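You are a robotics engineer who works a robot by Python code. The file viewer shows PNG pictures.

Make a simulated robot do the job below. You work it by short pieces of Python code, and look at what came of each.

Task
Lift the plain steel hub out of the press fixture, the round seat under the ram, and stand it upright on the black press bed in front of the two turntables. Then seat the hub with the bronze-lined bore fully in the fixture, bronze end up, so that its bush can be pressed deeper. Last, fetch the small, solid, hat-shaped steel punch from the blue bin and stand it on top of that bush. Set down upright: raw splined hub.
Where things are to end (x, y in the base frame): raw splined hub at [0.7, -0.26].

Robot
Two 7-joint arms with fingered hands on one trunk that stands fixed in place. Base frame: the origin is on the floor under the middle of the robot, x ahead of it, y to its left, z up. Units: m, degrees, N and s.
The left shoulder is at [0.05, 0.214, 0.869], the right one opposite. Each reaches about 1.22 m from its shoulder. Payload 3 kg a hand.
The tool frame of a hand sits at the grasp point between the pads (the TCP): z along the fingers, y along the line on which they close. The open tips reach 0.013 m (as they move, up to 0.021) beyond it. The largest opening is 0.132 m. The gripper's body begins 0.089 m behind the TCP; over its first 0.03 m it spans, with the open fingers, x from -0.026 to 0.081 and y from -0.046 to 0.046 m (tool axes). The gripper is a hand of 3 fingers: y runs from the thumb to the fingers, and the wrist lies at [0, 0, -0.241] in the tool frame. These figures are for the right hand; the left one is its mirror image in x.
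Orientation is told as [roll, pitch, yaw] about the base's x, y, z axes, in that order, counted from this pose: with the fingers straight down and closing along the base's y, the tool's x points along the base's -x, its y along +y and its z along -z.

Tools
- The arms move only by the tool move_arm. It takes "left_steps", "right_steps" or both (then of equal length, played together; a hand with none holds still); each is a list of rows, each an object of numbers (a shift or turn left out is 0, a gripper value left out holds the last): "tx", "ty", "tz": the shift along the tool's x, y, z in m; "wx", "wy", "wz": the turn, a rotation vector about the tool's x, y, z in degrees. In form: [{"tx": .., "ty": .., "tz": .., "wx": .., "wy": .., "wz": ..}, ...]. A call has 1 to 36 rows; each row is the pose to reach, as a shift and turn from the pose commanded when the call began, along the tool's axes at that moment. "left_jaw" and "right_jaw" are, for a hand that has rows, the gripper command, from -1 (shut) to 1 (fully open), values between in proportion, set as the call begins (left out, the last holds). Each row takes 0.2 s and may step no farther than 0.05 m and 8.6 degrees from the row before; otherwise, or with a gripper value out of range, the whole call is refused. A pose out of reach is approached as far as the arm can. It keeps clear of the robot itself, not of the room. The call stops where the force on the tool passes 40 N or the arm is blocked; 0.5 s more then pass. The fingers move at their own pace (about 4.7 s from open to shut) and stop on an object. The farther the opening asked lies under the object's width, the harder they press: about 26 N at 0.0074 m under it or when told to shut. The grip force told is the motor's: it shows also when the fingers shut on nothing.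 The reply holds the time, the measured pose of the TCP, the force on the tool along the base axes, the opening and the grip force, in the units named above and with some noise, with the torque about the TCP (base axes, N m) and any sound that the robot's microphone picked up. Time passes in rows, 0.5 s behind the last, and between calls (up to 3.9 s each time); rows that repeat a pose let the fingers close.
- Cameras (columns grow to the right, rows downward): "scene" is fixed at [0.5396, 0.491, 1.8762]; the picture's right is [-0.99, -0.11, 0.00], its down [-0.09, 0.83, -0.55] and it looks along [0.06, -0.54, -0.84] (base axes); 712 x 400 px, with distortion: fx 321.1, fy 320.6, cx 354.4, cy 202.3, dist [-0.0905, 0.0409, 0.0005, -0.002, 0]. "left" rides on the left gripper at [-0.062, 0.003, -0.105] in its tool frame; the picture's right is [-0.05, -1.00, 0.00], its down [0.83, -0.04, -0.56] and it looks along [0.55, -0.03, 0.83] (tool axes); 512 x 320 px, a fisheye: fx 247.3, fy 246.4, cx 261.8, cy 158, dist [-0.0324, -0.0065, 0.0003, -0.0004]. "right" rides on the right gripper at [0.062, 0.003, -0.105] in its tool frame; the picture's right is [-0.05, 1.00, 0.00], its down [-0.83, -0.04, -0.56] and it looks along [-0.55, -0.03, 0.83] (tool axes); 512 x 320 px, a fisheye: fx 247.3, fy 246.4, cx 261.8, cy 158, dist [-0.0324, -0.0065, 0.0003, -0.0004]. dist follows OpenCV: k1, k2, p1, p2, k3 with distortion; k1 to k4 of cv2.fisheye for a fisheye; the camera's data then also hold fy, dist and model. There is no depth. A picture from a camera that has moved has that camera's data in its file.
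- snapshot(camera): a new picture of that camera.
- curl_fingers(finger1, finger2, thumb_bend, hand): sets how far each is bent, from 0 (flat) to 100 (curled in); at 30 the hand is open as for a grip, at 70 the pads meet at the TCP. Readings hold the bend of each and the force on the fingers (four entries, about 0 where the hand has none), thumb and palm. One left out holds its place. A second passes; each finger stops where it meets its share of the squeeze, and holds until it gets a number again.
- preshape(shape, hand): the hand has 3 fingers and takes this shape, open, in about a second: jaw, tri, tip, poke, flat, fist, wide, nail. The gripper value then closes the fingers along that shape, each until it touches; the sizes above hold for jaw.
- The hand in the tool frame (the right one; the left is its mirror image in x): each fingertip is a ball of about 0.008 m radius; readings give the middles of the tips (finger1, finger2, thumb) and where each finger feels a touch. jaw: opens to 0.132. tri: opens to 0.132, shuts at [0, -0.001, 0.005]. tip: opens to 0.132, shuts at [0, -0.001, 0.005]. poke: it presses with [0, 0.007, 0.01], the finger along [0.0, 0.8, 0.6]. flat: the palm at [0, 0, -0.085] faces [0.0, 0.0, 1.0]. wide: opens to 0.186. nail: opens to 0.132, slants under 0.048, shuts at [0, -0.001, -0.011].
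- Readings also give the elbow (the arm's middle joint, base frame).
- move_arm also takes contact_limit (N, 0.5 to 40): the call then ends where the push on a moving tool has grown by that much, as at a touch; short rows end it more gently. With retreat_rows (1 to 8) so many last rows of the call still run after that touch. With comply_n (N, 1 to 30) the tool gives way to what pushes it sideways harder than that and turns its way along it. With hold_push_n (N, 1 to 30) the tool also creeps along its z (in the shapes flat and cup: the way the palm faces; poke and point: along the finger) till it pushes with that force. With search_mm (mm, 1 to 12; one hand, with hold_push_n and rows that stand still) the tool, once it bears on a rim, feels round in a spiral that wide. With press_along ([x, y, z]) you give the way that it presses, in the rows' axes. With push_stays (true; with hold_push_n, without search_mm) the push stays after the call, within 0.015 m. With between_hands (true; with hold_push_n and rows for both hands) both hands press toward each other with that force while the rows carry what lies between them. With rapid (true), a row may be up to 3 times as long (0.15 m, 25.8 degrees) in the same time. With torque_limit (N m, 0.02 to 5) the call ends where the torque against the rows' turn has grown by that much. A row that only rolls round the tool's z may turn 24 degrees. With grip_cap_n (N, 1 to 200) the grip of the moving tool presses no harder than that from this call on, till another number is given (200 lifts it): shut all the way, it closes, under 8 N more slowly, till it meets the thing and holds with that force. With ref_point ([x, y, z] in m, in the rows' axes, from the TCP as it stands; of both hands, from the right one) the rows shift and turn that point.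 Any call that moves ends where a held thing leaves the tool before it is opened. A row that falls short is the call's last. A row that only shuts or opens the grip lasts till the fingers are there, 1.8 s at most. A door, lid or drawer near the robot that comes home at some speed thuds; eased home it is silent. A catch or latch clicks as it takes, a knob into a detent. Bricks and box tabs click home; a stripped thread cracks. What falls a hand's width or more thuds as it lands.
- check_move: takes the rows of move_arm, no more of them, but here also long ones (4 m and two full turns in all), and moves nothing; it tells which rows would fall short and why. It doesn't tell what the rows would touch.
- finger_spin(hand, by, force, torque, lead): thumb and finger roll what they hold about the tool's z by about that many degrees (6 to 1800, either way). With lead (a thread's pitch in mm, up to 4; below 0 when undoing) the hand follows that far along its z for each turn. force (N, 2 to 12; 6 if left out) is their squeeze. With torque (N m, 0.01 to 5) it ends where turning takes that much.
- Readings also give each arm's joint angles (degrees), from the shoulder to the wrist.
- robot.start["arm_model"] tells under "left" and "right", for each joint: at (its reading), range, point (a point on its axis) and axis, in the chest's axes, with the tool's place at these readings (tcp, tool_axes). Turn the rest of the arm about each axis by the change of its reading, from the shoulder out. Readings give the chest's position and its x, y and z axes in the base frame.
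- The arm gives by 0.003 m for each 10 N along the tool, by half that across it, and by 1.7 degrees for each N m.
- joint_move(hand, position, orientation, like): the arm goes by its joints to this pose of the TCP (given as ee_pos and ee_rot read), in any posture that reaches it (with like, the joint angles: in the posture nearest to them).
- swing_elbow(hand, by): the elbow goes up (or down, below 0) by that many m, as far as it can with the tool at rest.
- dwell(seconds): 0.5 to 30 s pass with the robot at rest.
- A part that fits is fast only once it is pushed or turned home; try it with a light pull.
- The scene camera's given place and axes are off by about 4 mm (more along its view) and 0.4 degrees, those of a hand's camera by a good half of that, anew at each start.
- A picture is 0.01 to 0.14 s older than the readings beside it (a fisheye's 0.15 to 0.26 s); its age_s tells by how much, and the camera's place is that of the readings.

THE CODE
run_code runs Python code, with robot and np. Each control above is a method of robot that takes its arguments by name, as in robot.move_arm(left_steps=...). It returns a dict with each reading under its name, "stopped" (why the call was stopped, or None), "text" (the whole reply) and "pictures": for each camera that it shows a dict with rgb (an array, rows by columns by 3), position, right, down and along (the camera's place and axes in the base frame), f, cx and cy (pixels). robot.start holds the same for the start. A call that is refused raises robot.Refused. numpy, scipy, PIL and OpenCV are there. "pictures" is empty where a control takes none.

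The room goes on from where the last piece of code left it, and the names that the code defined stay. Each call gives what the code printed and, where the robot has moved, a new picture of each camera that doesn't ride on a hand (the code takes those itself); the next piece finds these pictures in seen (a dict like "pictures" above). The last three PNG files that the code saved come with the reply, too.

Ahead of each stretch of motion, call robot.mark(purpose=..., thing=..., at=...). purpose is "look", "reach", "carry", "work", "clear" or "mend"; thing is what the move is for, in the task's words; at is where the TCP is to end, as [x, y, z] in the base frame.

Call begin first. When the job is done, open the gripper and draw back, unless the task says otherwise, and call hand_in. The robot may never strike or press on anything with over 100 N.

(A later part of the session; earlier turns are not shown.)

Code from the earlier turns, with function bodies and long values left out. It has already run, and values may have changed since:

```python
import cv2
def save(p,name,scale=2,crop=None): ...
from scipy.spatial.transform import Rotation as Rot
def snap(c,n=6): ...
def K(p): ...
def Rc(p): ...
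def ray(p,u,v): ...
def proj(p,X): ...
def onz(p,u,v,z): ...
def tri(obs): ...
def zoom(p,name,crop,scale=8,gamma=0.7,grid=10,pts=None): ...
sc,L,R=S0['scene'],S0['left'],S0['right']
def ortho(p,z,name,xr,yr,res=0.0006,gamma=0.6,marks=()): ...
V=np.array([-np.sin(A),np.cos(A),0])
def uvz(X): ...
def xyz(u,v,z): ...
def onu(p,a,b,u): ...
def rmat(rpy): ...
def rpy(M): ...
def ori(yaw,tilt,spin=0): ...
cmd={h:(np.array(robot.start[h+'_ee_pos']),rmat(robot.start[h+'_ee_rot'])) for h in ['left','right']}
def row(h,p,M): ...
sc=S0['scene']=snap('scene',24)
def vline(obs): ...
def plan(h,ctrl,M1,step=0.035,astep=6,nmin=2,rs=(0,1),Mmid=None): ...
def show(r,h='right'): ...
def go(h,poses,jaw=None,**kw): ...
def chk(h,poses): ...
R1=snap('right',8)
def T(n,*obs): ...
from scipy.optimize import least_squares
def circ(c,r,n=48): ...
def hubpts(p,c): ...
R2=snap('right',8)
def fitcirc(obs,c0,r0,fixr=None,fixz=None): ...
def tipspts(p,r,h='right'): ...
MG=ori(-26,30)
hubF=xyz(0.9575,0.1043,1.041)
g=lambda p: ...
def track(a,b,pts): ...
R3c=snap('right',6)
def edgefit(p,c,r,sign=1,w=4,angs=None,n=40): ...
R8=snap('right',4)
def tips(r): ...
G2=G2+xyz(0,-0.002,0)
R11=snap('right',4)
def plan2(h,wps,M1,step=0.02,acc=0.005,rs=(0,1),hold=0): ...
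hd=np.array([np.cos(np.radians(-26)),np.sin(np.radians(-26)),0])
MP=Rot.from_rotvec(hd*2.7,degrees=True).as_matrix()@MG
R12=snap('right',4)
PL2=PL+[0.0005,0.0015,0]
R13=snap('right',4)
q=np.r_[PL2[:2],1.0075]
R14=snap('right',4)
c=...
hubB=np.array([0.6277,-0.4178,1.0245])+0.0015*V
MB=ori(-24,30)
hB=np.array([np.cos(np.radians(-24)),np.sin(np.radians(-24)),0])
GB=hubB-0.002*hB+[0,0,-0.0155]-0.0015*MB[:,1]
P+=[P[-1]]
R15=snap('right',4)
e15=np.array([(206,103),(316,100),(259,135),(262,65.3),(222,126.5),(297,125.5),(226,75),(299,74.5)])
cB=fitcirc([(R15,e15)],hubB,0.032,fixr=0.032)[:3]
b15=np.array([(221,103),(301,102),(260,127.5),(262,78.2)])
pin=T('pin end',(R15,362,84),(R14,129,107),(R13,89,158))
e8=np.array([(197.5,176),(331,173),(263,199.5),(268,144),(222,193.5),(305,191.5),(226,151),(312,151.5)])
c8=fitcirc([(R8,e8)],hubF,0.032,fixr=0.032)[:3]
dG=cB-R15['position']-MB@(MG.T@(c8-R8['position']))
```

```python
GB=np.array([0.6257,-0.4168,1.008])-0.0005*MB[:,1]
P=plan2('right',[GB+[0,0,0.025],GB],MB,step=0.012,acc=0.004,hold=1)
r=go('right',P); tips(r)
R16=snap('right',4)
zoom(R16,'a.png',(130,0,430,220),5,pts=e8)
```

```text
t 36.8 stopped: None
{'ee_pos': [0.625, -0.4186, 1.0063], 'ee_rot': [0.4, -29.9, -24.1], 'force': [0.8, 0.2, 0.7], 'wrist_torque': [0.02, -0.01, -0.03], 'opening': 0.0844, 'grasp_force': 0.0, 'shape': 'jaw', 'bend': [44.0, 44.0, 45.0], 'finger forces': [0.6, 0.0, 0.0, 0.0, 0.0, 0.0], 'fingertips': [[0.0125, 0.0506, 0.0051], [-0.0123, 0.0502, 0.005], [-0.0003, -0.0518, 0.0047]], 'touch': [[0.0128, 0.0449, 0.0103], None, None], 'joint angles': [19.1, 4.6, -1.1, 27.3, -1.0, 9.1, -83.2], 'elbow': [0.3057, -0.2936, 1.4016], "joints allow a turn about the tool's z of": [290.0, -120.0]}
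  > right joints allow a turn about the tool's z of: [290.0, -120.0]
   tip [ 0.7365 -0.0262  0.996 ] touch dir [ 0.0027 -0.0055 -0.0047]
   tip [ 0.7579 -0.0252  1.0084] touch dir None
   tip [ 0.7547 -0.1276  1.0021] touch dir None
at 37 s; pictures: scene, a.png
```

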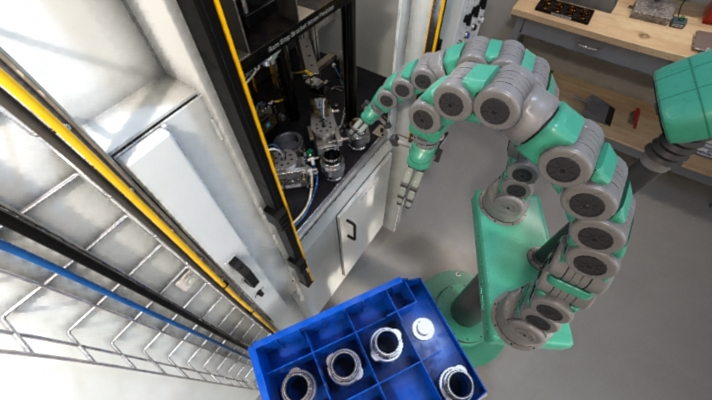

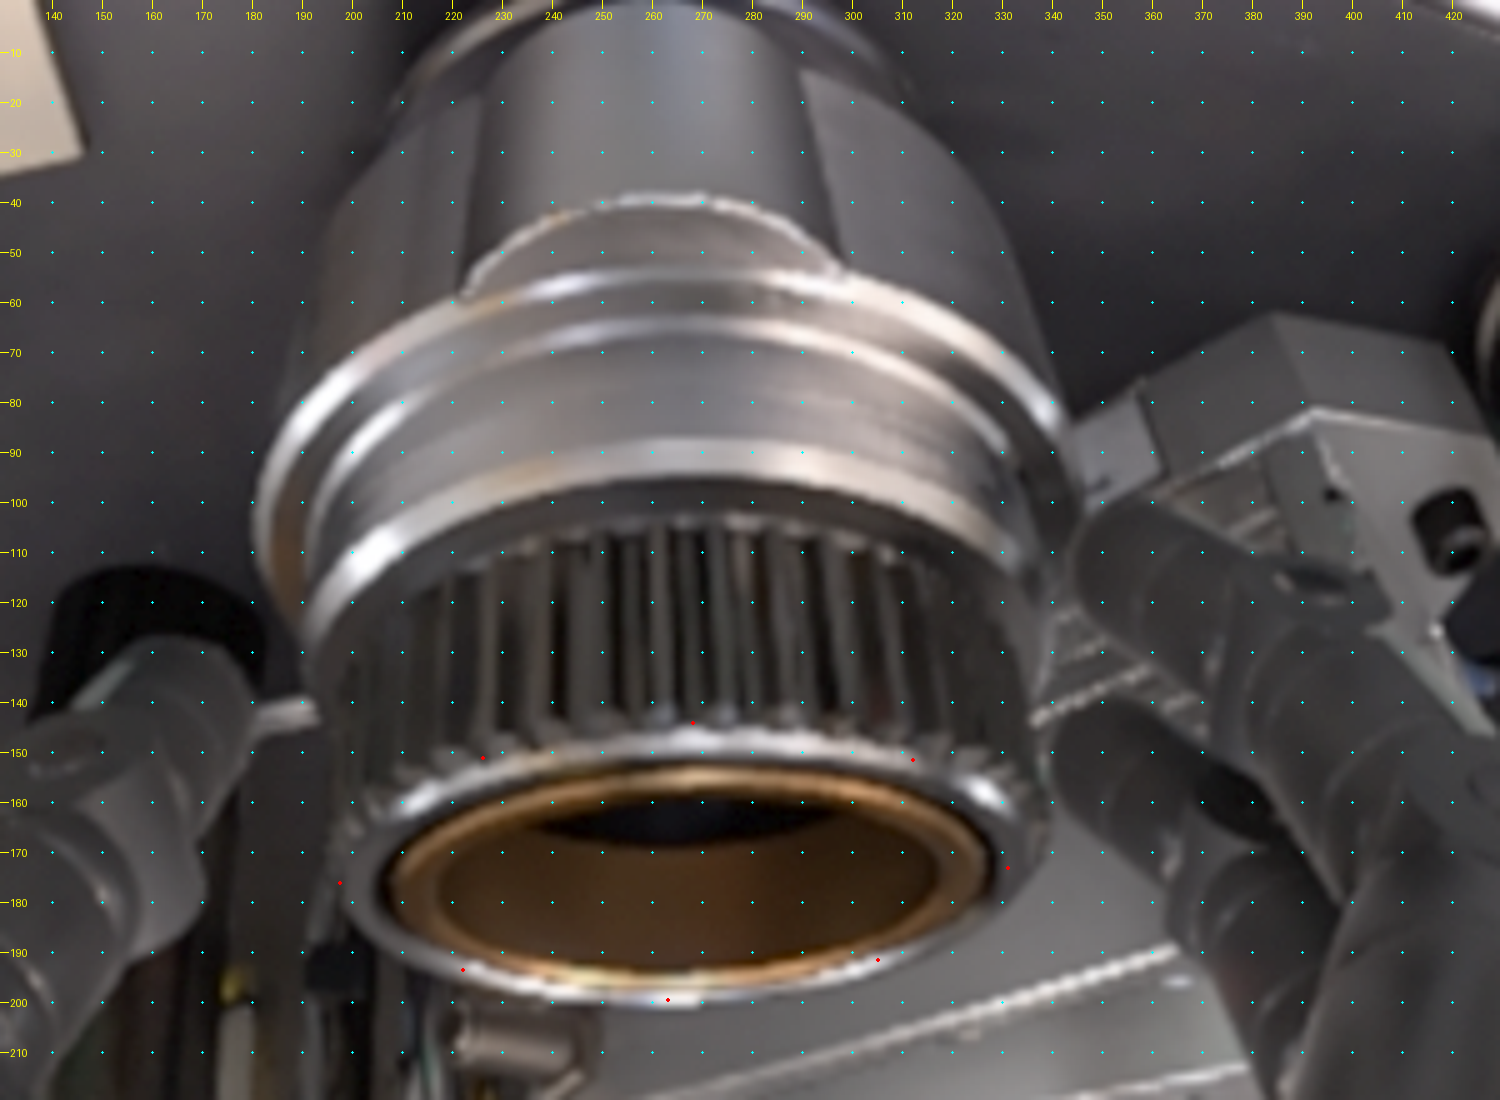

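```python
r=go('right',[(GB+[0,0,d],MB) for d in [0.001,0.001,0.0015,0.0015,0.002]],jaw=-1); tips(r)
R17=snap('right',4)
robot.mark(purpose='carry',thing='hub with the bronze-lined bore',at=[0.894,-0.36,1.025])
r=go('right',[(GB+[0,0,d],MB) for d in [0.004,0.006,0.008,0.010,0.013,0.016,0.02,0.022,0.022]]); tips(r)
R18=snap('right',4)
hp=np.float32([[262,143],[275,143],[287,144],[222,59],[298,55],[211,160],[326,158]])
print(track(R16,R17,hp)-hp,track(R16,R18,hp)-hp)
zoom(R18,'a.png',(130,0,430,220),5,pts=e8)
```

```text
t 38.1 stopped: None
{'ee_pos': [0.6259, -0.4188, 1.0079], 'ee_rot': [0.4, -29.9, -24.1], 'force': [0.3, 0.4, -0.7], 'wrist_torque': [-0.01, 0.02, -0.01], 'opening': 0.0769, 'grasp_force': 0.1, 'shape': 'jaw', 'bend': [44.0, 47.0, 47.0], 'finger forces': [0.1, 0.1, 0.1, 0.0, 0.1, 0.0], 'fingertips': [[0.0125, 0.0506, 0.0051], [-0.0119, 0.0461, 0.005], [0.0004, -0.0445, 0.0045]], 'joint angles': [19.1, 4.6, -1.2, 27.2, -1.0, 9.2, -83.2], 'elbow': [0.3091, -0.2924, 1.4021], "joints allow a turn about the tool's z of": [290.0, -120.0]}
  > right joints allow a turn about the tool's z of: [290.0, -120.0]
   tip [ 0.7374 -0.026   0.9976] touch dir None
   tip [ 0.7587 -0.029   1.0098] touch dir None
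   tip [ 0.7543 -0.1202  1.0035] touch dir None
t 40.2 stopped: None
{'ee_pos': [0.6255, -0.4186, 1.0276], 'ee_rot': [0.0, -29.9, -24.0], 'force': [0.5, -0.4, -18.4], 'wrist_torque': [-0.05, 0.05, 0.04], 'opening': 0.0651, 'grasp_force': 26.0, 'shape': 'jaw', 'bend': [47.0, 50.0, 52.0], 'finger forces': [12.3, 12.4, 0.0, 0.0, 23.0, 0.0], 'fingertips': [[0.0124, 0.0465, 0.0061], [-0.0118, 0.0407, 0.0055], [-0.0004, -0.0398, 0.0035]], 'touch': [[0.011, 0.0409, 0.0066], [-0.0103, 0.0368, 0.0053], [0.0009, -0.0333, 0.004]], 'joint angles': [19.7, 4.2, -2.0, 26.6, 1.7, 10.4, -85.1], 'elbow': [0.3006, -0.2834, 1.4128], "joints allow a turn about the tool's z of": [290.0, -120.0]}
  > right joints allow a turn about the tool's z of: [290.0, -120.0]
   tip [ 0.7379 -0.0301  1.0161] touch dir [ 0.0018 -0.0055  0.0003]
   tip [ 0.7589 -0.0344  1.0287] touch dir [-0.0011 -0.004  -0.0006]
   tip [ 0.7537 -0.1155  1.0248] touch dir [-0.0013  0.0064 -0.0011]
[[ 0.6928 -0.3701]
 [ 0.4111 -0.3154]
 [ 0.218  -0.3614]
 [ 1.0733  0.4896]
 [ 0.3449  0.5742]
 [ 0.6341 -0.3341]
 [-0.1357 -0.2495]] [[  5.4756 -12.2144]
 [  5.3951 -12.3415]
 [  4.7871 -12.5679]
 [  4.1459  -5.9762]
 [  2.1584  -6.2152]
 [  3.5843  -8.6742]
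 [  3.9732 -11.4138]]
at 40 s; pictures: scene, a.png
```

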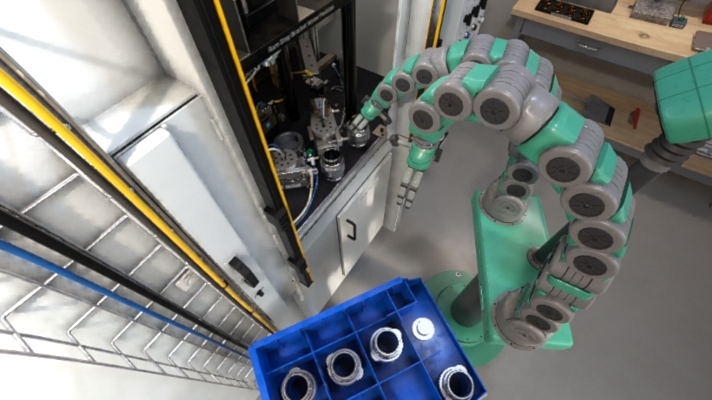

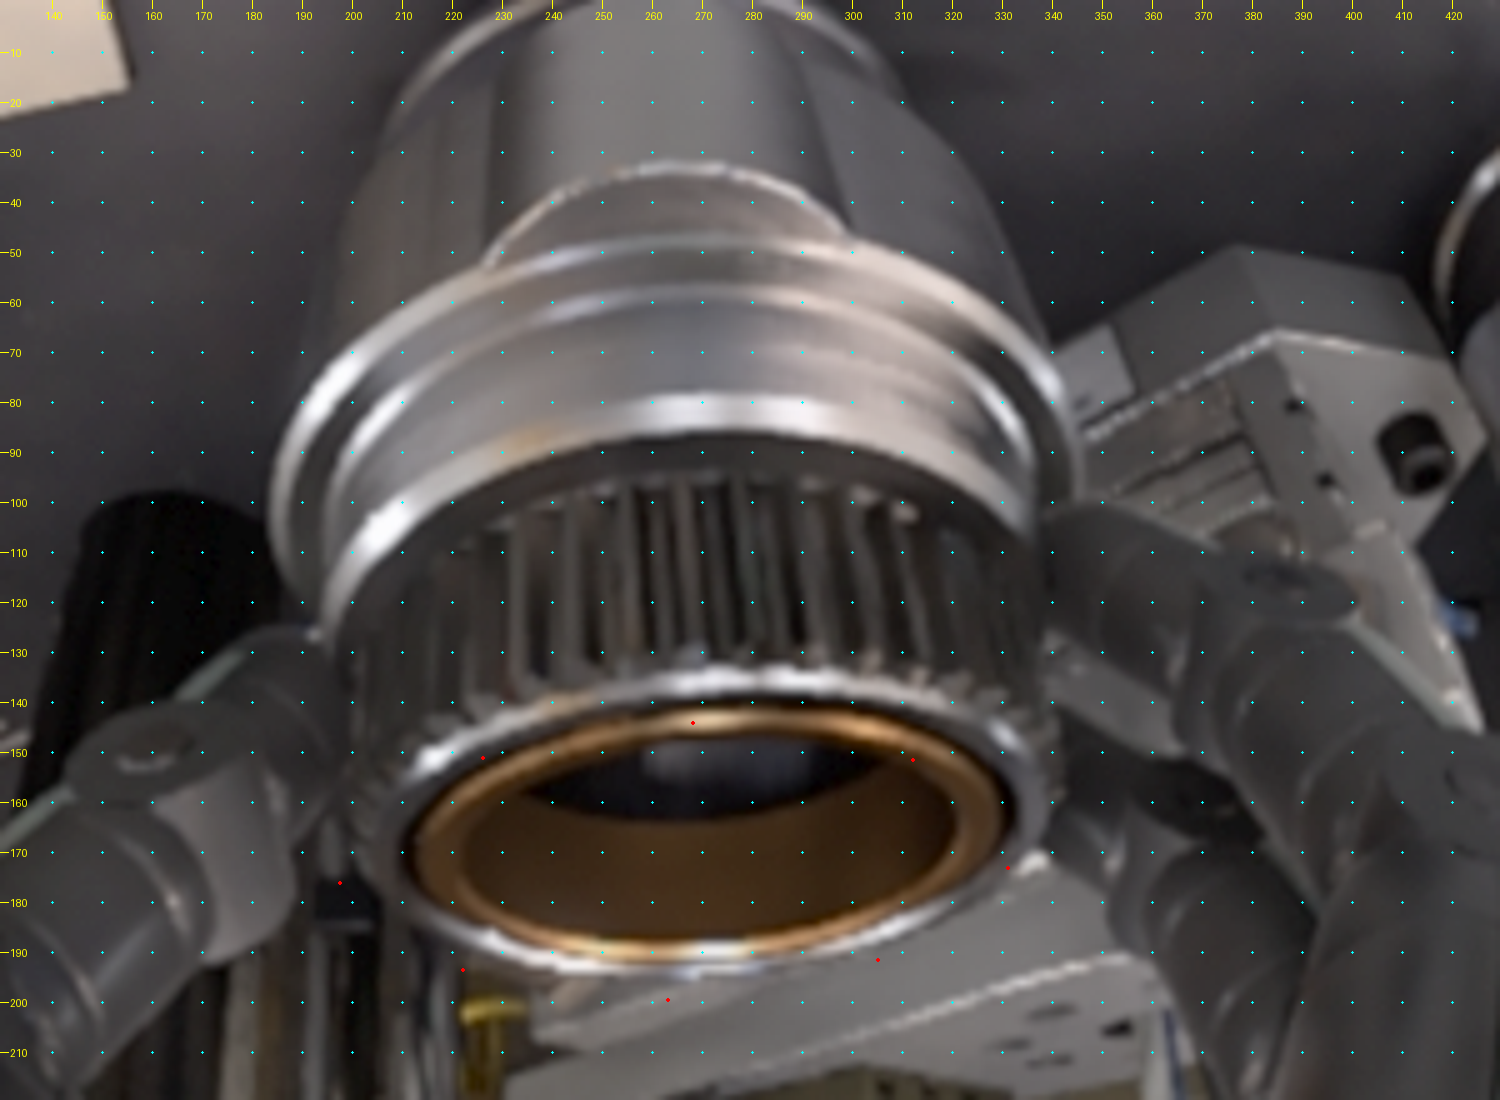

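```python
b16=np.array([(207.3,177),(327.5,172),(264,197.5),(269,153),(228,160.5),(308,157.5),(228,192),(304,190)])
c16=fitcirc([(R16,b16)],cB,0.0271,fixr=0.0273)[:3]
def oncyl(p,u,v,c,rad):
    d=ray(p,u,v);o=p['position']-c;a=d[:2]@d[:2];b=o[:2]@d[:2];cc=o[:2]@o[:2]-rad**2
    return o+d*(-b-np.sqrt(max(0,b*b-a*cc)))/a
for n,a,rad in [('lug corner',(222,59),.0435),('lug corner',(298,55),.0435),('lug bot',(225.5,18),.0435),('lug bot',(290,13.5),.0435)]: print(n,oncyl(R16,*a,c16,rad))
l16=np.array([(207,22),(215,10),(228,1),(312,18),(303,7),(292,0)])
fitcirc([(R16,l16),(R14,np.array([(97,32),(74,44),(129,60),(118,41),(84,35)])),(R13,np.array([(62,55.5),(37,72),(100.5,95),(87,68),(46,60)]))],c16-[0,0,0.109],0.037)
zoom(R16,'a.png',(195,0,325,70),11,gamma=0.6);zoom(R18,'b.png',(195,0,325,70),11,gamma=0.6)
zoom(R14,'c.png',(215,125,315,185),14,gamma=0.6)
```

```text
centre [ 0.6263 -0.4182  1.0261] uvz [ 0.7493 -0.0752  1.0261] r 0.0273 rms 0.69
lug corner [-0.0435  0.0015 -0.0381]
lug corner [-0.0312  0.0303 -0.0375]
lug bot [-0.0435  0.0001 -0.074 ]
lug bot [-0.0306  0.0309 -0.0738]
centre [ 0.6258 -0.4187  0.9233] uvz [ 0.7491 -0.0759  0.9233] r 0.0401 rms 0.76
at 40 s; pictures: a.png, b.png, c.png
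```

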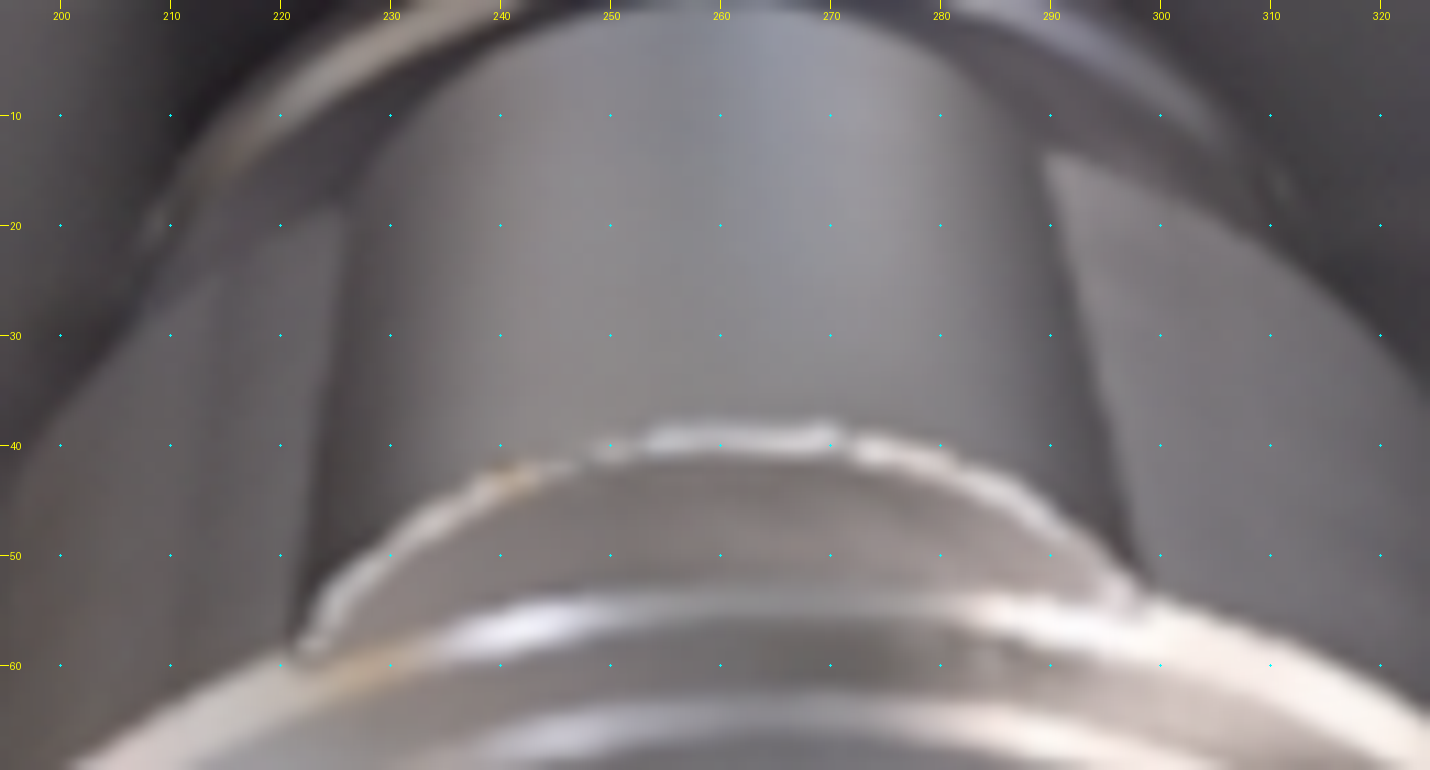

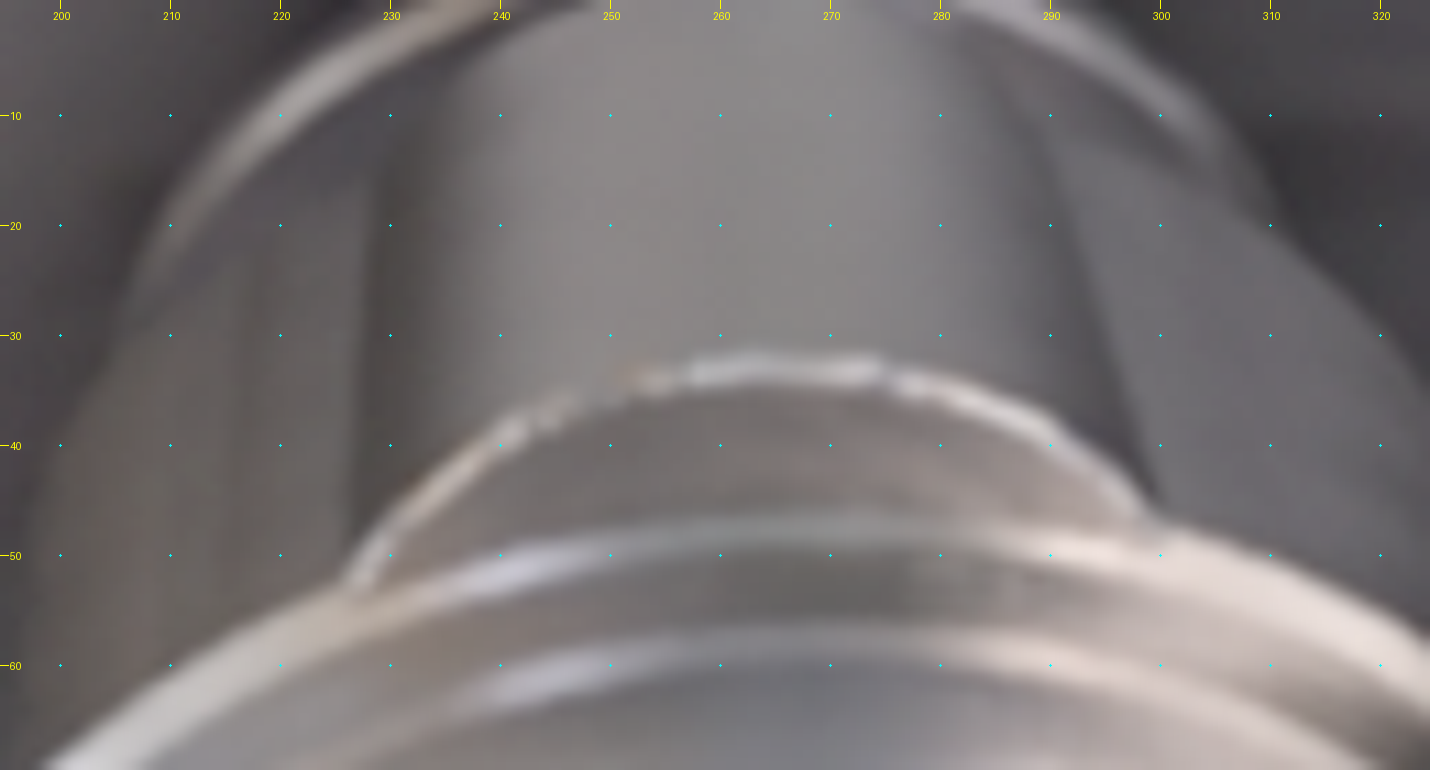

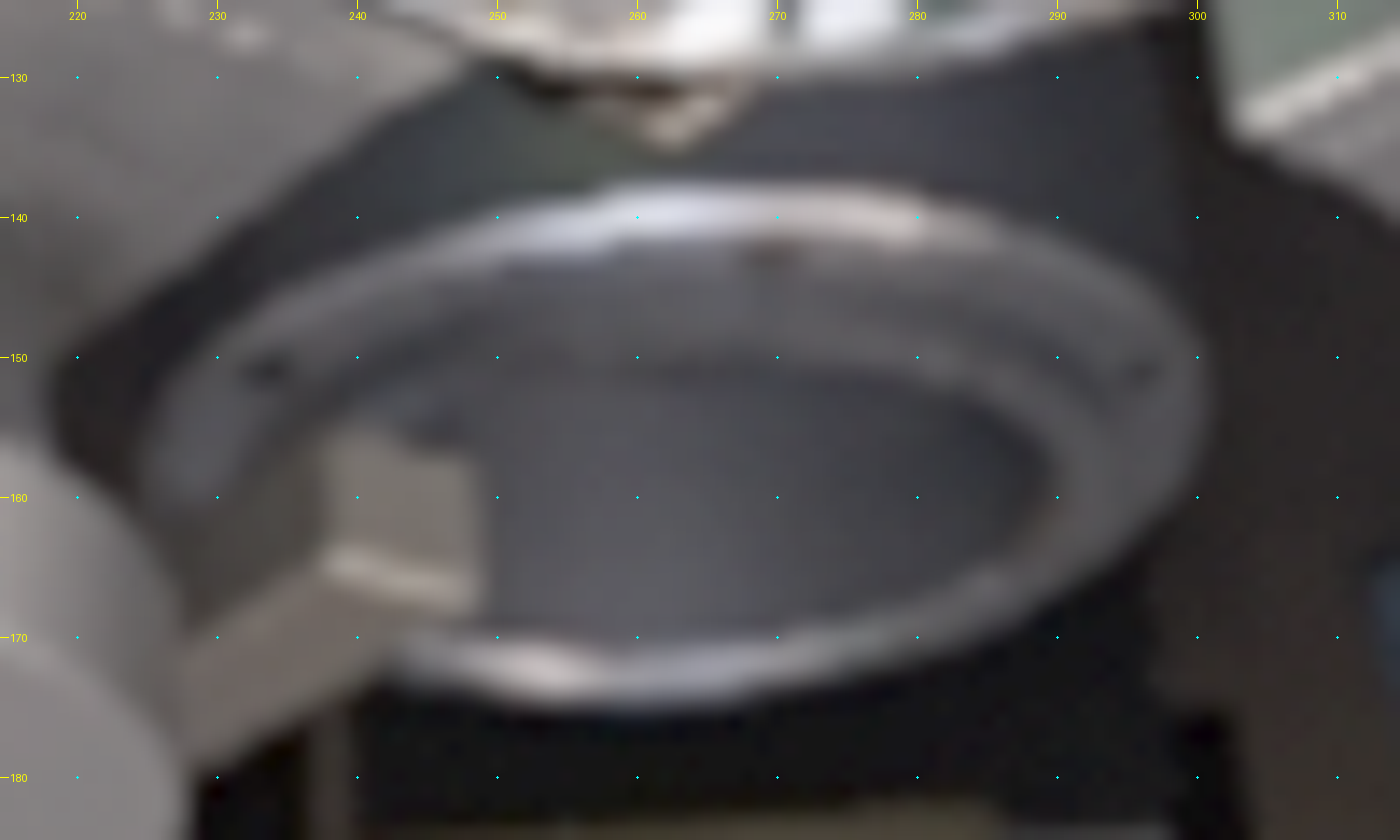

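```python
LUG=np.array([oncyl(R16,*a,c16,.0435) for a in [(222,59),(298.5,55),(225.5,18),(289.5,13.3)]])
def cdist(q,pts):
    o=[];n=len(q)
    for a in pts:
        i=np.argmin(np.linalg.norm(q-a,axis=1)); t=q[(i+1)%n]-q[i-1]; t/=np.linalg.norm(t); d=a-q[i]; o.append(t[0]*d[1]-t[1]*d[0])
    return o
def bushedge(p,c,Rm,w=4):
    a=p['rgb'].astype(np.float32); G=(a[...,0]-a[...,2])/(a.sum(2)+60)
    n=40;q=proj(p,c+circ([0,0,0],0.0273,n)@Rm.T); ctr=q.mean(0);out=[]
    for i in range(n):
        t=q[(i+1)%n]-q[i-1]; nn=np.array([t[1],-t[0]]);nn/=np.linalg.norm(nn)
        if nn@(q[i]-ctr)<0: nn=-nn
        s=np.arange(-w,w,0.1); xy=(q[i]+s[:,None]*nn).astype(np.float32)
        v=cv2.remap(G,xy[:,0][None],xy[:,1][None],cv2.INTER_CUBIC)[0]; d=-(v[16:]-v[:-16]); out.append(xy[np.argmax(d)+8])
    return np.array(out)
def hubpose(p,bush,lip,lug,c0):
    def res(x):
        Rm=Rot.from_rotvec(x[3:]).as_matrix();c=x[:3]
        o=cdist(proj(p,c+circ([0,0,0],0.0273,720)@Rm.T),bush)+list(2*np.array(cdist(proj(p,c+circ([0,0,-0.103],0.040,720)@Rm.T),lip)))
        if lug is not None: o+=list(2*(proj(p,c+LUG@Rm.T)-lug).ravel())
        return o
    s=least_squares(lambda y:res(y-1),np.r_[c0,0,0,0]+1,diff_step=1e-6,loss='soft_l1'); x=s.x-1
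    Rm=Rot.from_rotvec(x[3:]).as_matrix()
    print('top',uvz(x[:3]),'foot',uvz(x[:3]-0.109*Rm[:,2]),'lean deg u,v',np.degrees(uvz(Rm[:,2]))[:2],'rms %.2f'%np.sqrt(np.mean(s.fun**2))); return x[:3],Rm
l16=np.array([(207,21),(213,11),(220,5),(228,0),(312,17),(304,8),(293,0)])
a16=hubpose(R16,bushedge(R16,c16,np.eye(3)),l16,np.array([(222,59),(298.5,55),(225.5,18),(289.5,13.3)]),c16)
b18=np.array([(212.5,170),(330.5,161),(266,191.5),(277,141),(235,149.5),(312,146),(232,186.5),(305,183)])
l18=np.array([(207.5,22),(213,13),(220,6),(229,0),(310.5,18),(303,8),(291.5,0)])
g18=np.array([(226.3,53),(300,48),(227.7,16.5),(290,11.5)])
a18=hubpose(R18,b18,l18,g18,c16+[0,0,0.017])
a18=hubpose(R18,bushedge(R18,*a18),l18,g18,a18[0])
r=robot.dwell(seconds=0.6);show(r)
R19=snap('right',4)
hp=np.float32([[267,131],[280,131],[292,131],[226,53],[300,48],[215,151],[330,146]])
print(track(R18,R19,hp)-hp)
print('seat')
s14=np.array([(290.3,159.5),(268,150.7),(280,152),(287,155),(255,151.3),(285,166),(272,170),(258,170.8)])
s11=np.array([(201,32),(207,19),(222,6),(235,0),(318,25),(310,13),(298,4),(290,0)])
fitcirc([(R14,s14),(R11,s11)],xyz(0.96,0.104,0.965),0.042)
T('s1',(R14,233.5,151),(R3c,187.5,16.9),(R2,210,13));T('s2',(R14,296,151),(R3c,335.5,33.7),(R2,305.5,20.7))
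zoom(R11,'a.png',(170,0,350,70),8,gamma=0.6,pts=s11)
```

```text
top [ 0.7489 -0.0754  1.026 ] foot [ 0.7482 -0.076   0.917 ] lean deg u,v [0.342  0.3257] rms 1.24
top [ 0.7501 -0.0733  1.0413] foot [ 0.7513 -0.0769  0.9324] lean deg u,v [-0.6142  1.9103] rms 0.99
top [ 0.7489 -0.0733  1.0417] foot [ 0.7515 -0.0768  0.9328] lean deg u,v [-1.3403  1.8712] rms 1.33
t 40.8 stopped: None
{'ee_pos': [0.6254, -0.4187, 1.0277], 'ee_rot': [0.0, -30.0, -24.0], 'force': [-0.7, -0.2, -18.1], 'mean force': [0.3, -0.07, -18.37], 'wrist_torque': [-0.04, 0.04, 0.03], 'opening': 0.0651, 'grasp_force': 26.0, 'shape': 'jaw', 'bend': [47.0, 50.0, 52.0], 'finger forces': [12.4, 12.4, 0.0, 0.0, 23.0, 0.0], 'fingertips': [[0.0124, 0.0465, 0.0061], [-0.0118, 0.0407, 0.0055], [-0.0004, -0.0398, 0.0035]], 'touch': [[0.0111, 0.0412, 0.0062], [-0.01, 0.0373, 0.0046], [0.0012, -0.0331, 0.0036]], 'joint angles': [19.7, 4.2, -2.0, 26.6, 1.7, 10.4, -85.1], 'elbow': [0.3006, -0.2834, 1.4128]}
[[-0.0675 -0.1098]
 [ 0.1347 -0.1227]
 [ 0.1514 -0.0918]
 [-0.083  -0.1024]
 [-0.213  -0.1831]
 [ 0.0269 -0.0229]
 [-0.0662 -0.0957]]
seat
centre [ 0.8918 -0.3577  0.9656] uvz [0.9553 0.1029 0.9656] r 0.0407 rms 0.75
s1 [ 0.8467 -0.3822  0.9575] uvz [0.927  0.0601 0.9575] [[0.0, 0.1], [-0.2, 1.7], [0.1, -1.2]]
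s2 [ 0.9061 -0.3068  0.9562] uvz [0.9441 0.1545 0.9562] [[0.5, 0.3], [-1.7, 1.4], [0.3, -1.3]]
at 41 s; pictures: scene, a.png
```

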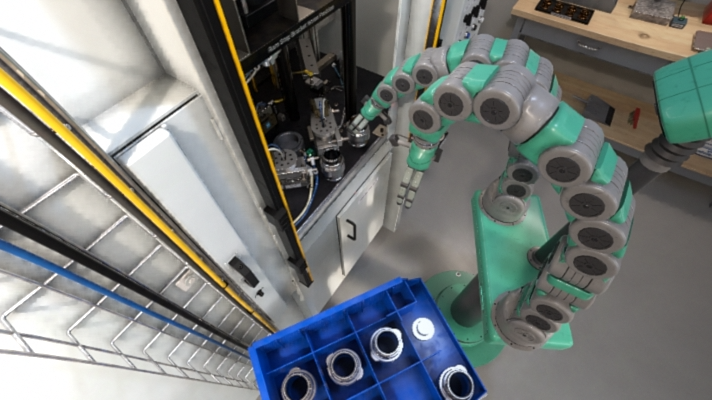

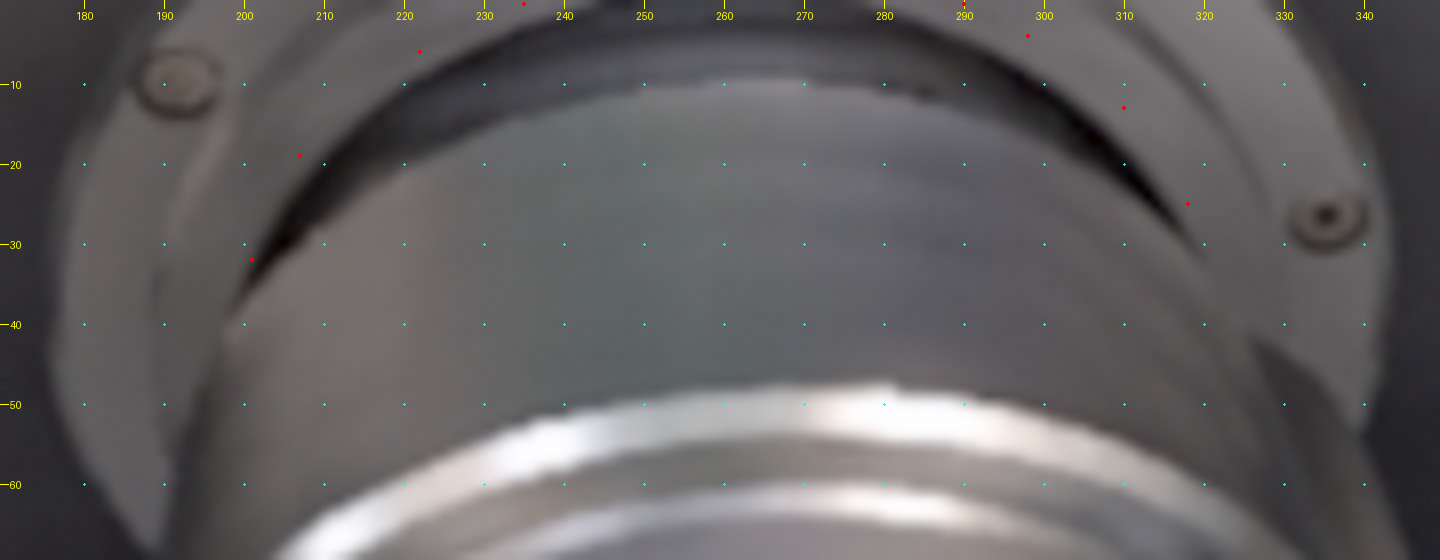

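```python
s11=np.array([(199,37),(206,25),(214,15),(228,5),(238,0),(318,29),(310,18),(300,9),(287,1)])
seat=fitcirc([(R14,s14),(R11,s11)],xyz(0.96,0.104,0.965),0.042)
Mm=rmat(r['right_ee_rot']); pm=np.array(r['right_ee_pos'])
foot_t=Mm.T@(a18[0]-0.109*a18[1][:,2]-pm); print('foot in tool',foot_t)
MS=Rot.from_rotvec(hd*1.9+V*0.5,degrees=True).as_matrix()@ori(-26,30.5)
GS=np.r_[seat[:2],seat[2]+0.010]-MS@foot_t; print(GS,uvz(GS))
P=plan2('right',[xyz(0.748,-0.076,1.085),xyz(0.745,-0.055,1.132),xyz(0.755,0.02,1.148),xyz(0.795,0.098,1.148),xyz(0.86,0.116,1.147),xyz(0.915,0.11,1.138),xyz(uvz(GS)[0]-0.008,uvz(GS)[1]+0.002,1.108),GS],MS,step=0.024,rs=(0.1,0.7),hold=2)
chk('right',P)
```

```text
centre [ 0.8944 -0.3596  0.964 ] uvz [0.9586 0.1024 0.964 ] r 0.0413 rms 0.84
foot in tool [ 0.0452 -0.0009  0.0835]
[ 0.8911 -0.3605  1.0689] [0.956  0.1001 1.0689]
27 every row is in reach
right fingertips at the last pose, as now bent (base frame): [[0.904, -0.317, 1.058], [0.92, -0.331, 1.07], [0.875, -0.397, 1.062]]
at 41 s; pictures: scene
```

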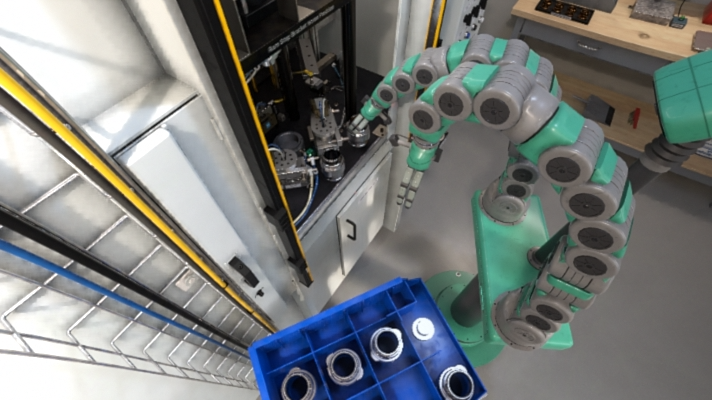

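```python
r=go('right',P); tips(r)
R20=snap('right',6)
print(track(R19,R20,hp)-hp)
zoom(R20,'a.png',(130,0,430,220),5,pts=b18)
zoom(R20,'b.png',(170,0,350,70),8,gamma=0.6,pts=np.vstack([proj(R20,circ(seat[:3],seat[3],90)),g18]))
sc3=snap('scene',12);zoom(sc3,'c.png',(262,95,342,165),13)
```

```text
t 45.0 stopped: stopped in row 19 (right hand): the held thing left the tool; the commanded pose is now the measured one
{'ee_pos': [0.8463, -0.3229, 1.1425], 'ee_rot': [2.4, -29.8, -27.1], 'force': [0.2, -0.2, 0.1], 'wrist_torque': [-0.03, 0.0, -0.02], 'opening': 0.017, 'grasp_force': 0.0, 'shape': 'jaw', 'bend': [63.0, 64.0, 66.0], 'finger forces': [0.0, 0.0, 0.0, 0.1, 0.0, 0.1], 'fingertips': [[0.0118, 0.02, 0.005], [-0.0124, 0.0186, 0.0051], [0.0001, -0.0159, 0.0041]], 'joint angles': [17.4, 15.3, -7.8, 6.2, 1.5, 26.6, -66.8], 'elbow': [0.4637, -0.2503, 1.3618], "joints allow a turn about the tool's z of": [240.0, -110.0]}
  > right joints allow a turn about the tool's z of: [240.0, -110.0]
  > stopped in row 19 (right hand): the held thing left the tool; the commanded pose is now the measured one
   tip [0.8903 0.1323 1.133 ] touch dir None
   tip [0.9114 0.1312 1.1449] touch dir None
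   tip [0.9014 0.0965 1.1383] touch dir None
[[ 120.5499  -92.6838]
 [ -29.3363  -80.5824]
 [-190.3773  -45.4319]
 [-126.8218  131.9316]
 [  11.1002   84.5444]
 [ 190.0944  -59.6909]
 [-156.0358   -8.3344]]
at 45 s; pictures: scene, a.png, b.png, c.png
```

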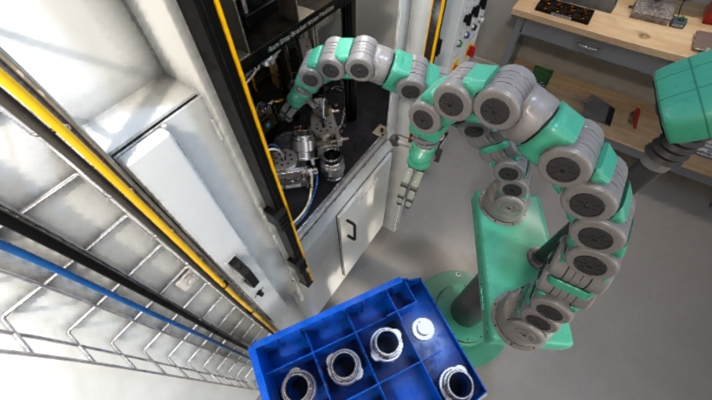

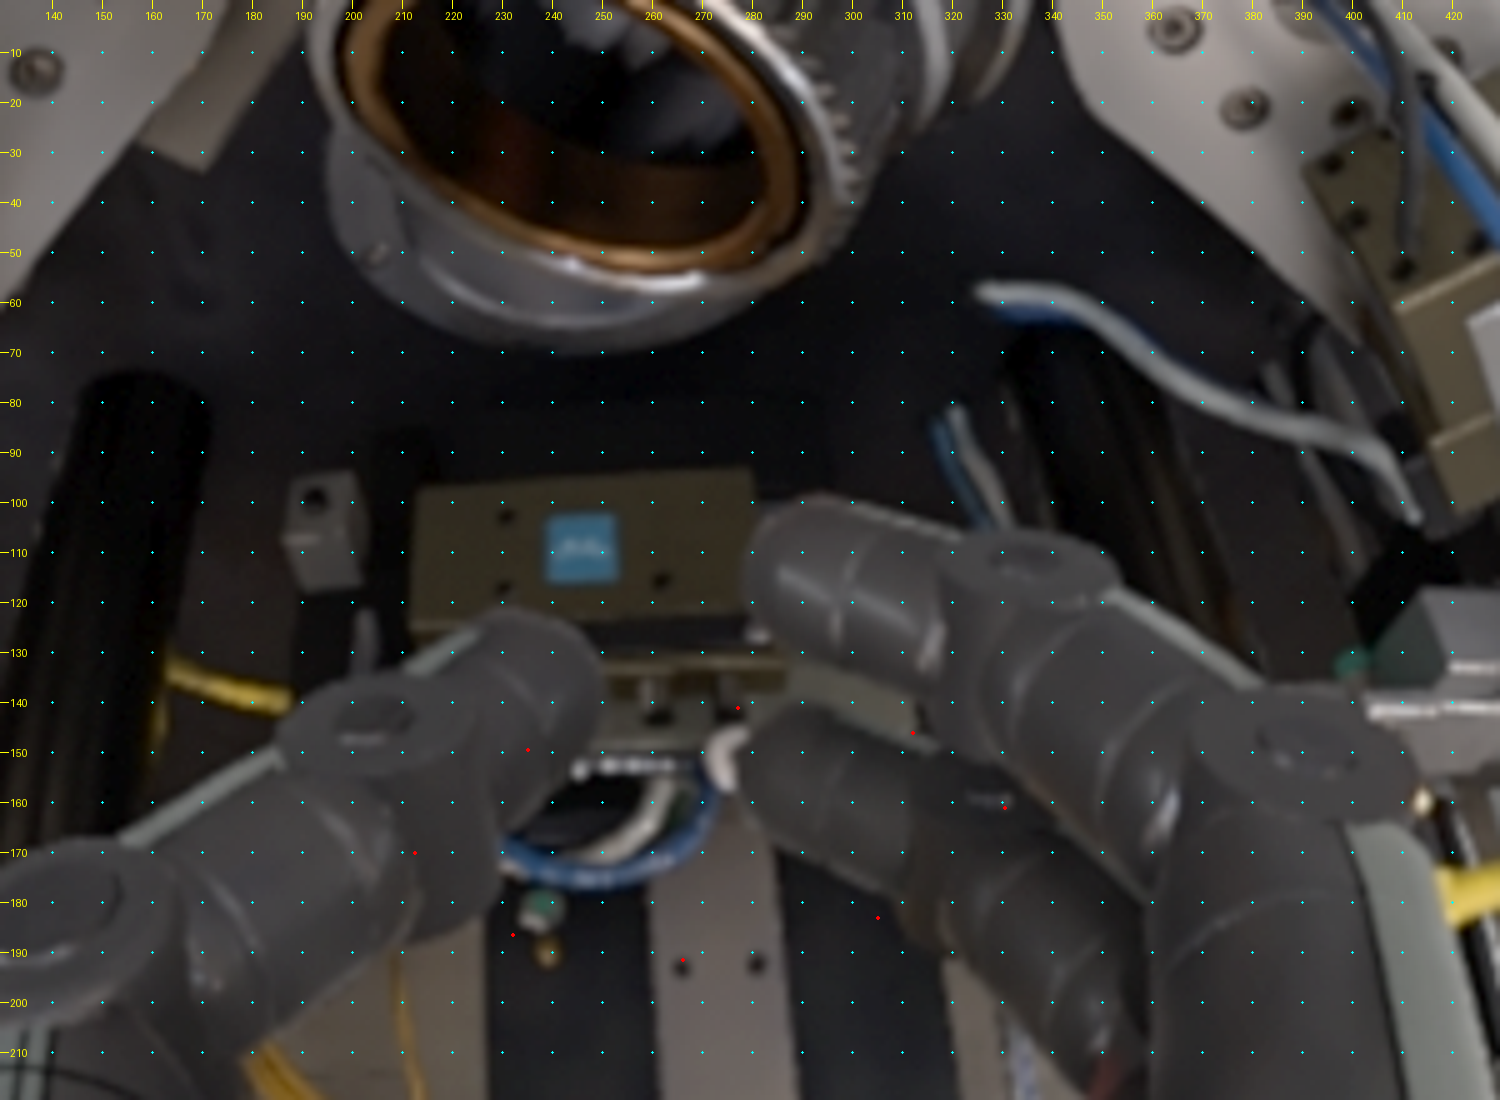

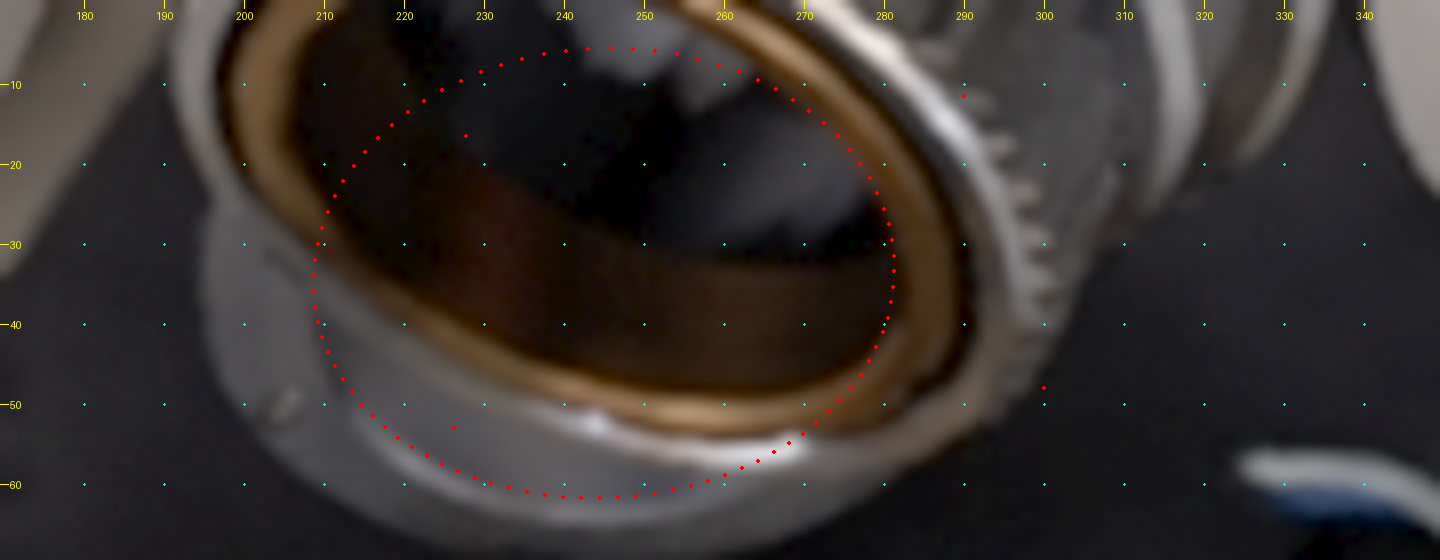

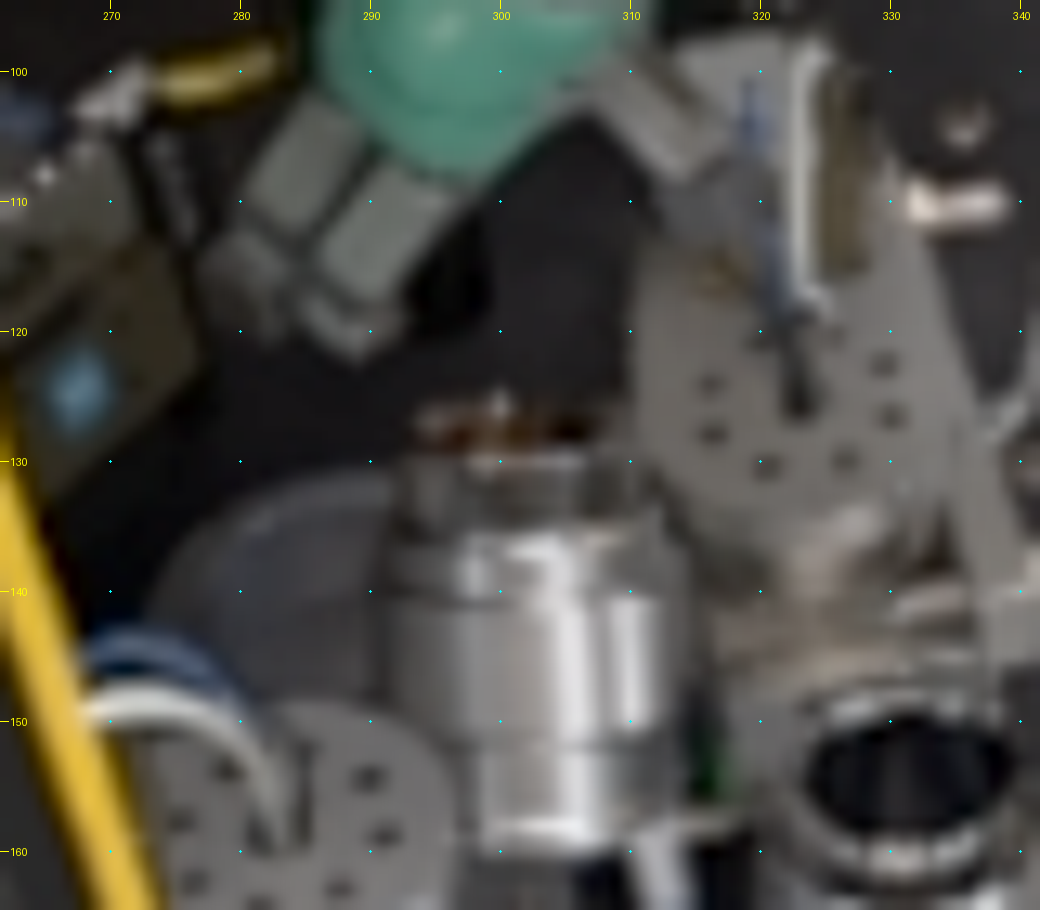

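```python
robot.mark(purpose='mend',thing='hub with the bronze-lined bore',at=[0.82,-0.31,1.07])
r=robot.dwell(seconds=1.0);show(r)
R21=snap('right',6); sc4=snap('scene',16)
print(np.abs(sc4['rgb'][120:165,288:318].astype(float)-sc3['rgb'][120:165,288:318]).mean())
zoom(R21,'a.png',(0,0,512,320),3,grid=20)
zoom(R21,'b.png',(170,0,350,70),8,gamma=0.6)
zoom(sc4,'c.png',(262,105,352,195),13)
```

```text
t 46.4 stopped: None
{'ee_pos': [0.8462, -0.3229, 1.1424], 'ee_rot': [2.4, -29.8, -27.0], 'force': [0.7, 0.1, 0.3], 'mean force': [0.18, 0.24, 0.04], 'wrist_torque': [0.0, 0.0, 0.01], 'opening': 0.0002, 'grasp_force': 3.1, 'shape': 'jaw', 'bend': [72.0, 72.0, 70.0], 'finger forces': [0.0, 0.0, 0.0, 0.0, 0.1, 0.0], 'fingertips': [[0.0119, 0.004, 0.0041], [-0.0124, 0.0029, 0.0036], [-0.0002, -0.001, 0.0013]], 'joint angles': [17.4, 15.3, -7.8, 6.2, 1.5, 26.6, -66.8], 'elbow': [0.4637, -0.2503, 1.3618]}
0.582716049382716
at 46 s; pictures: scene, a.png, b.png, c.png
```

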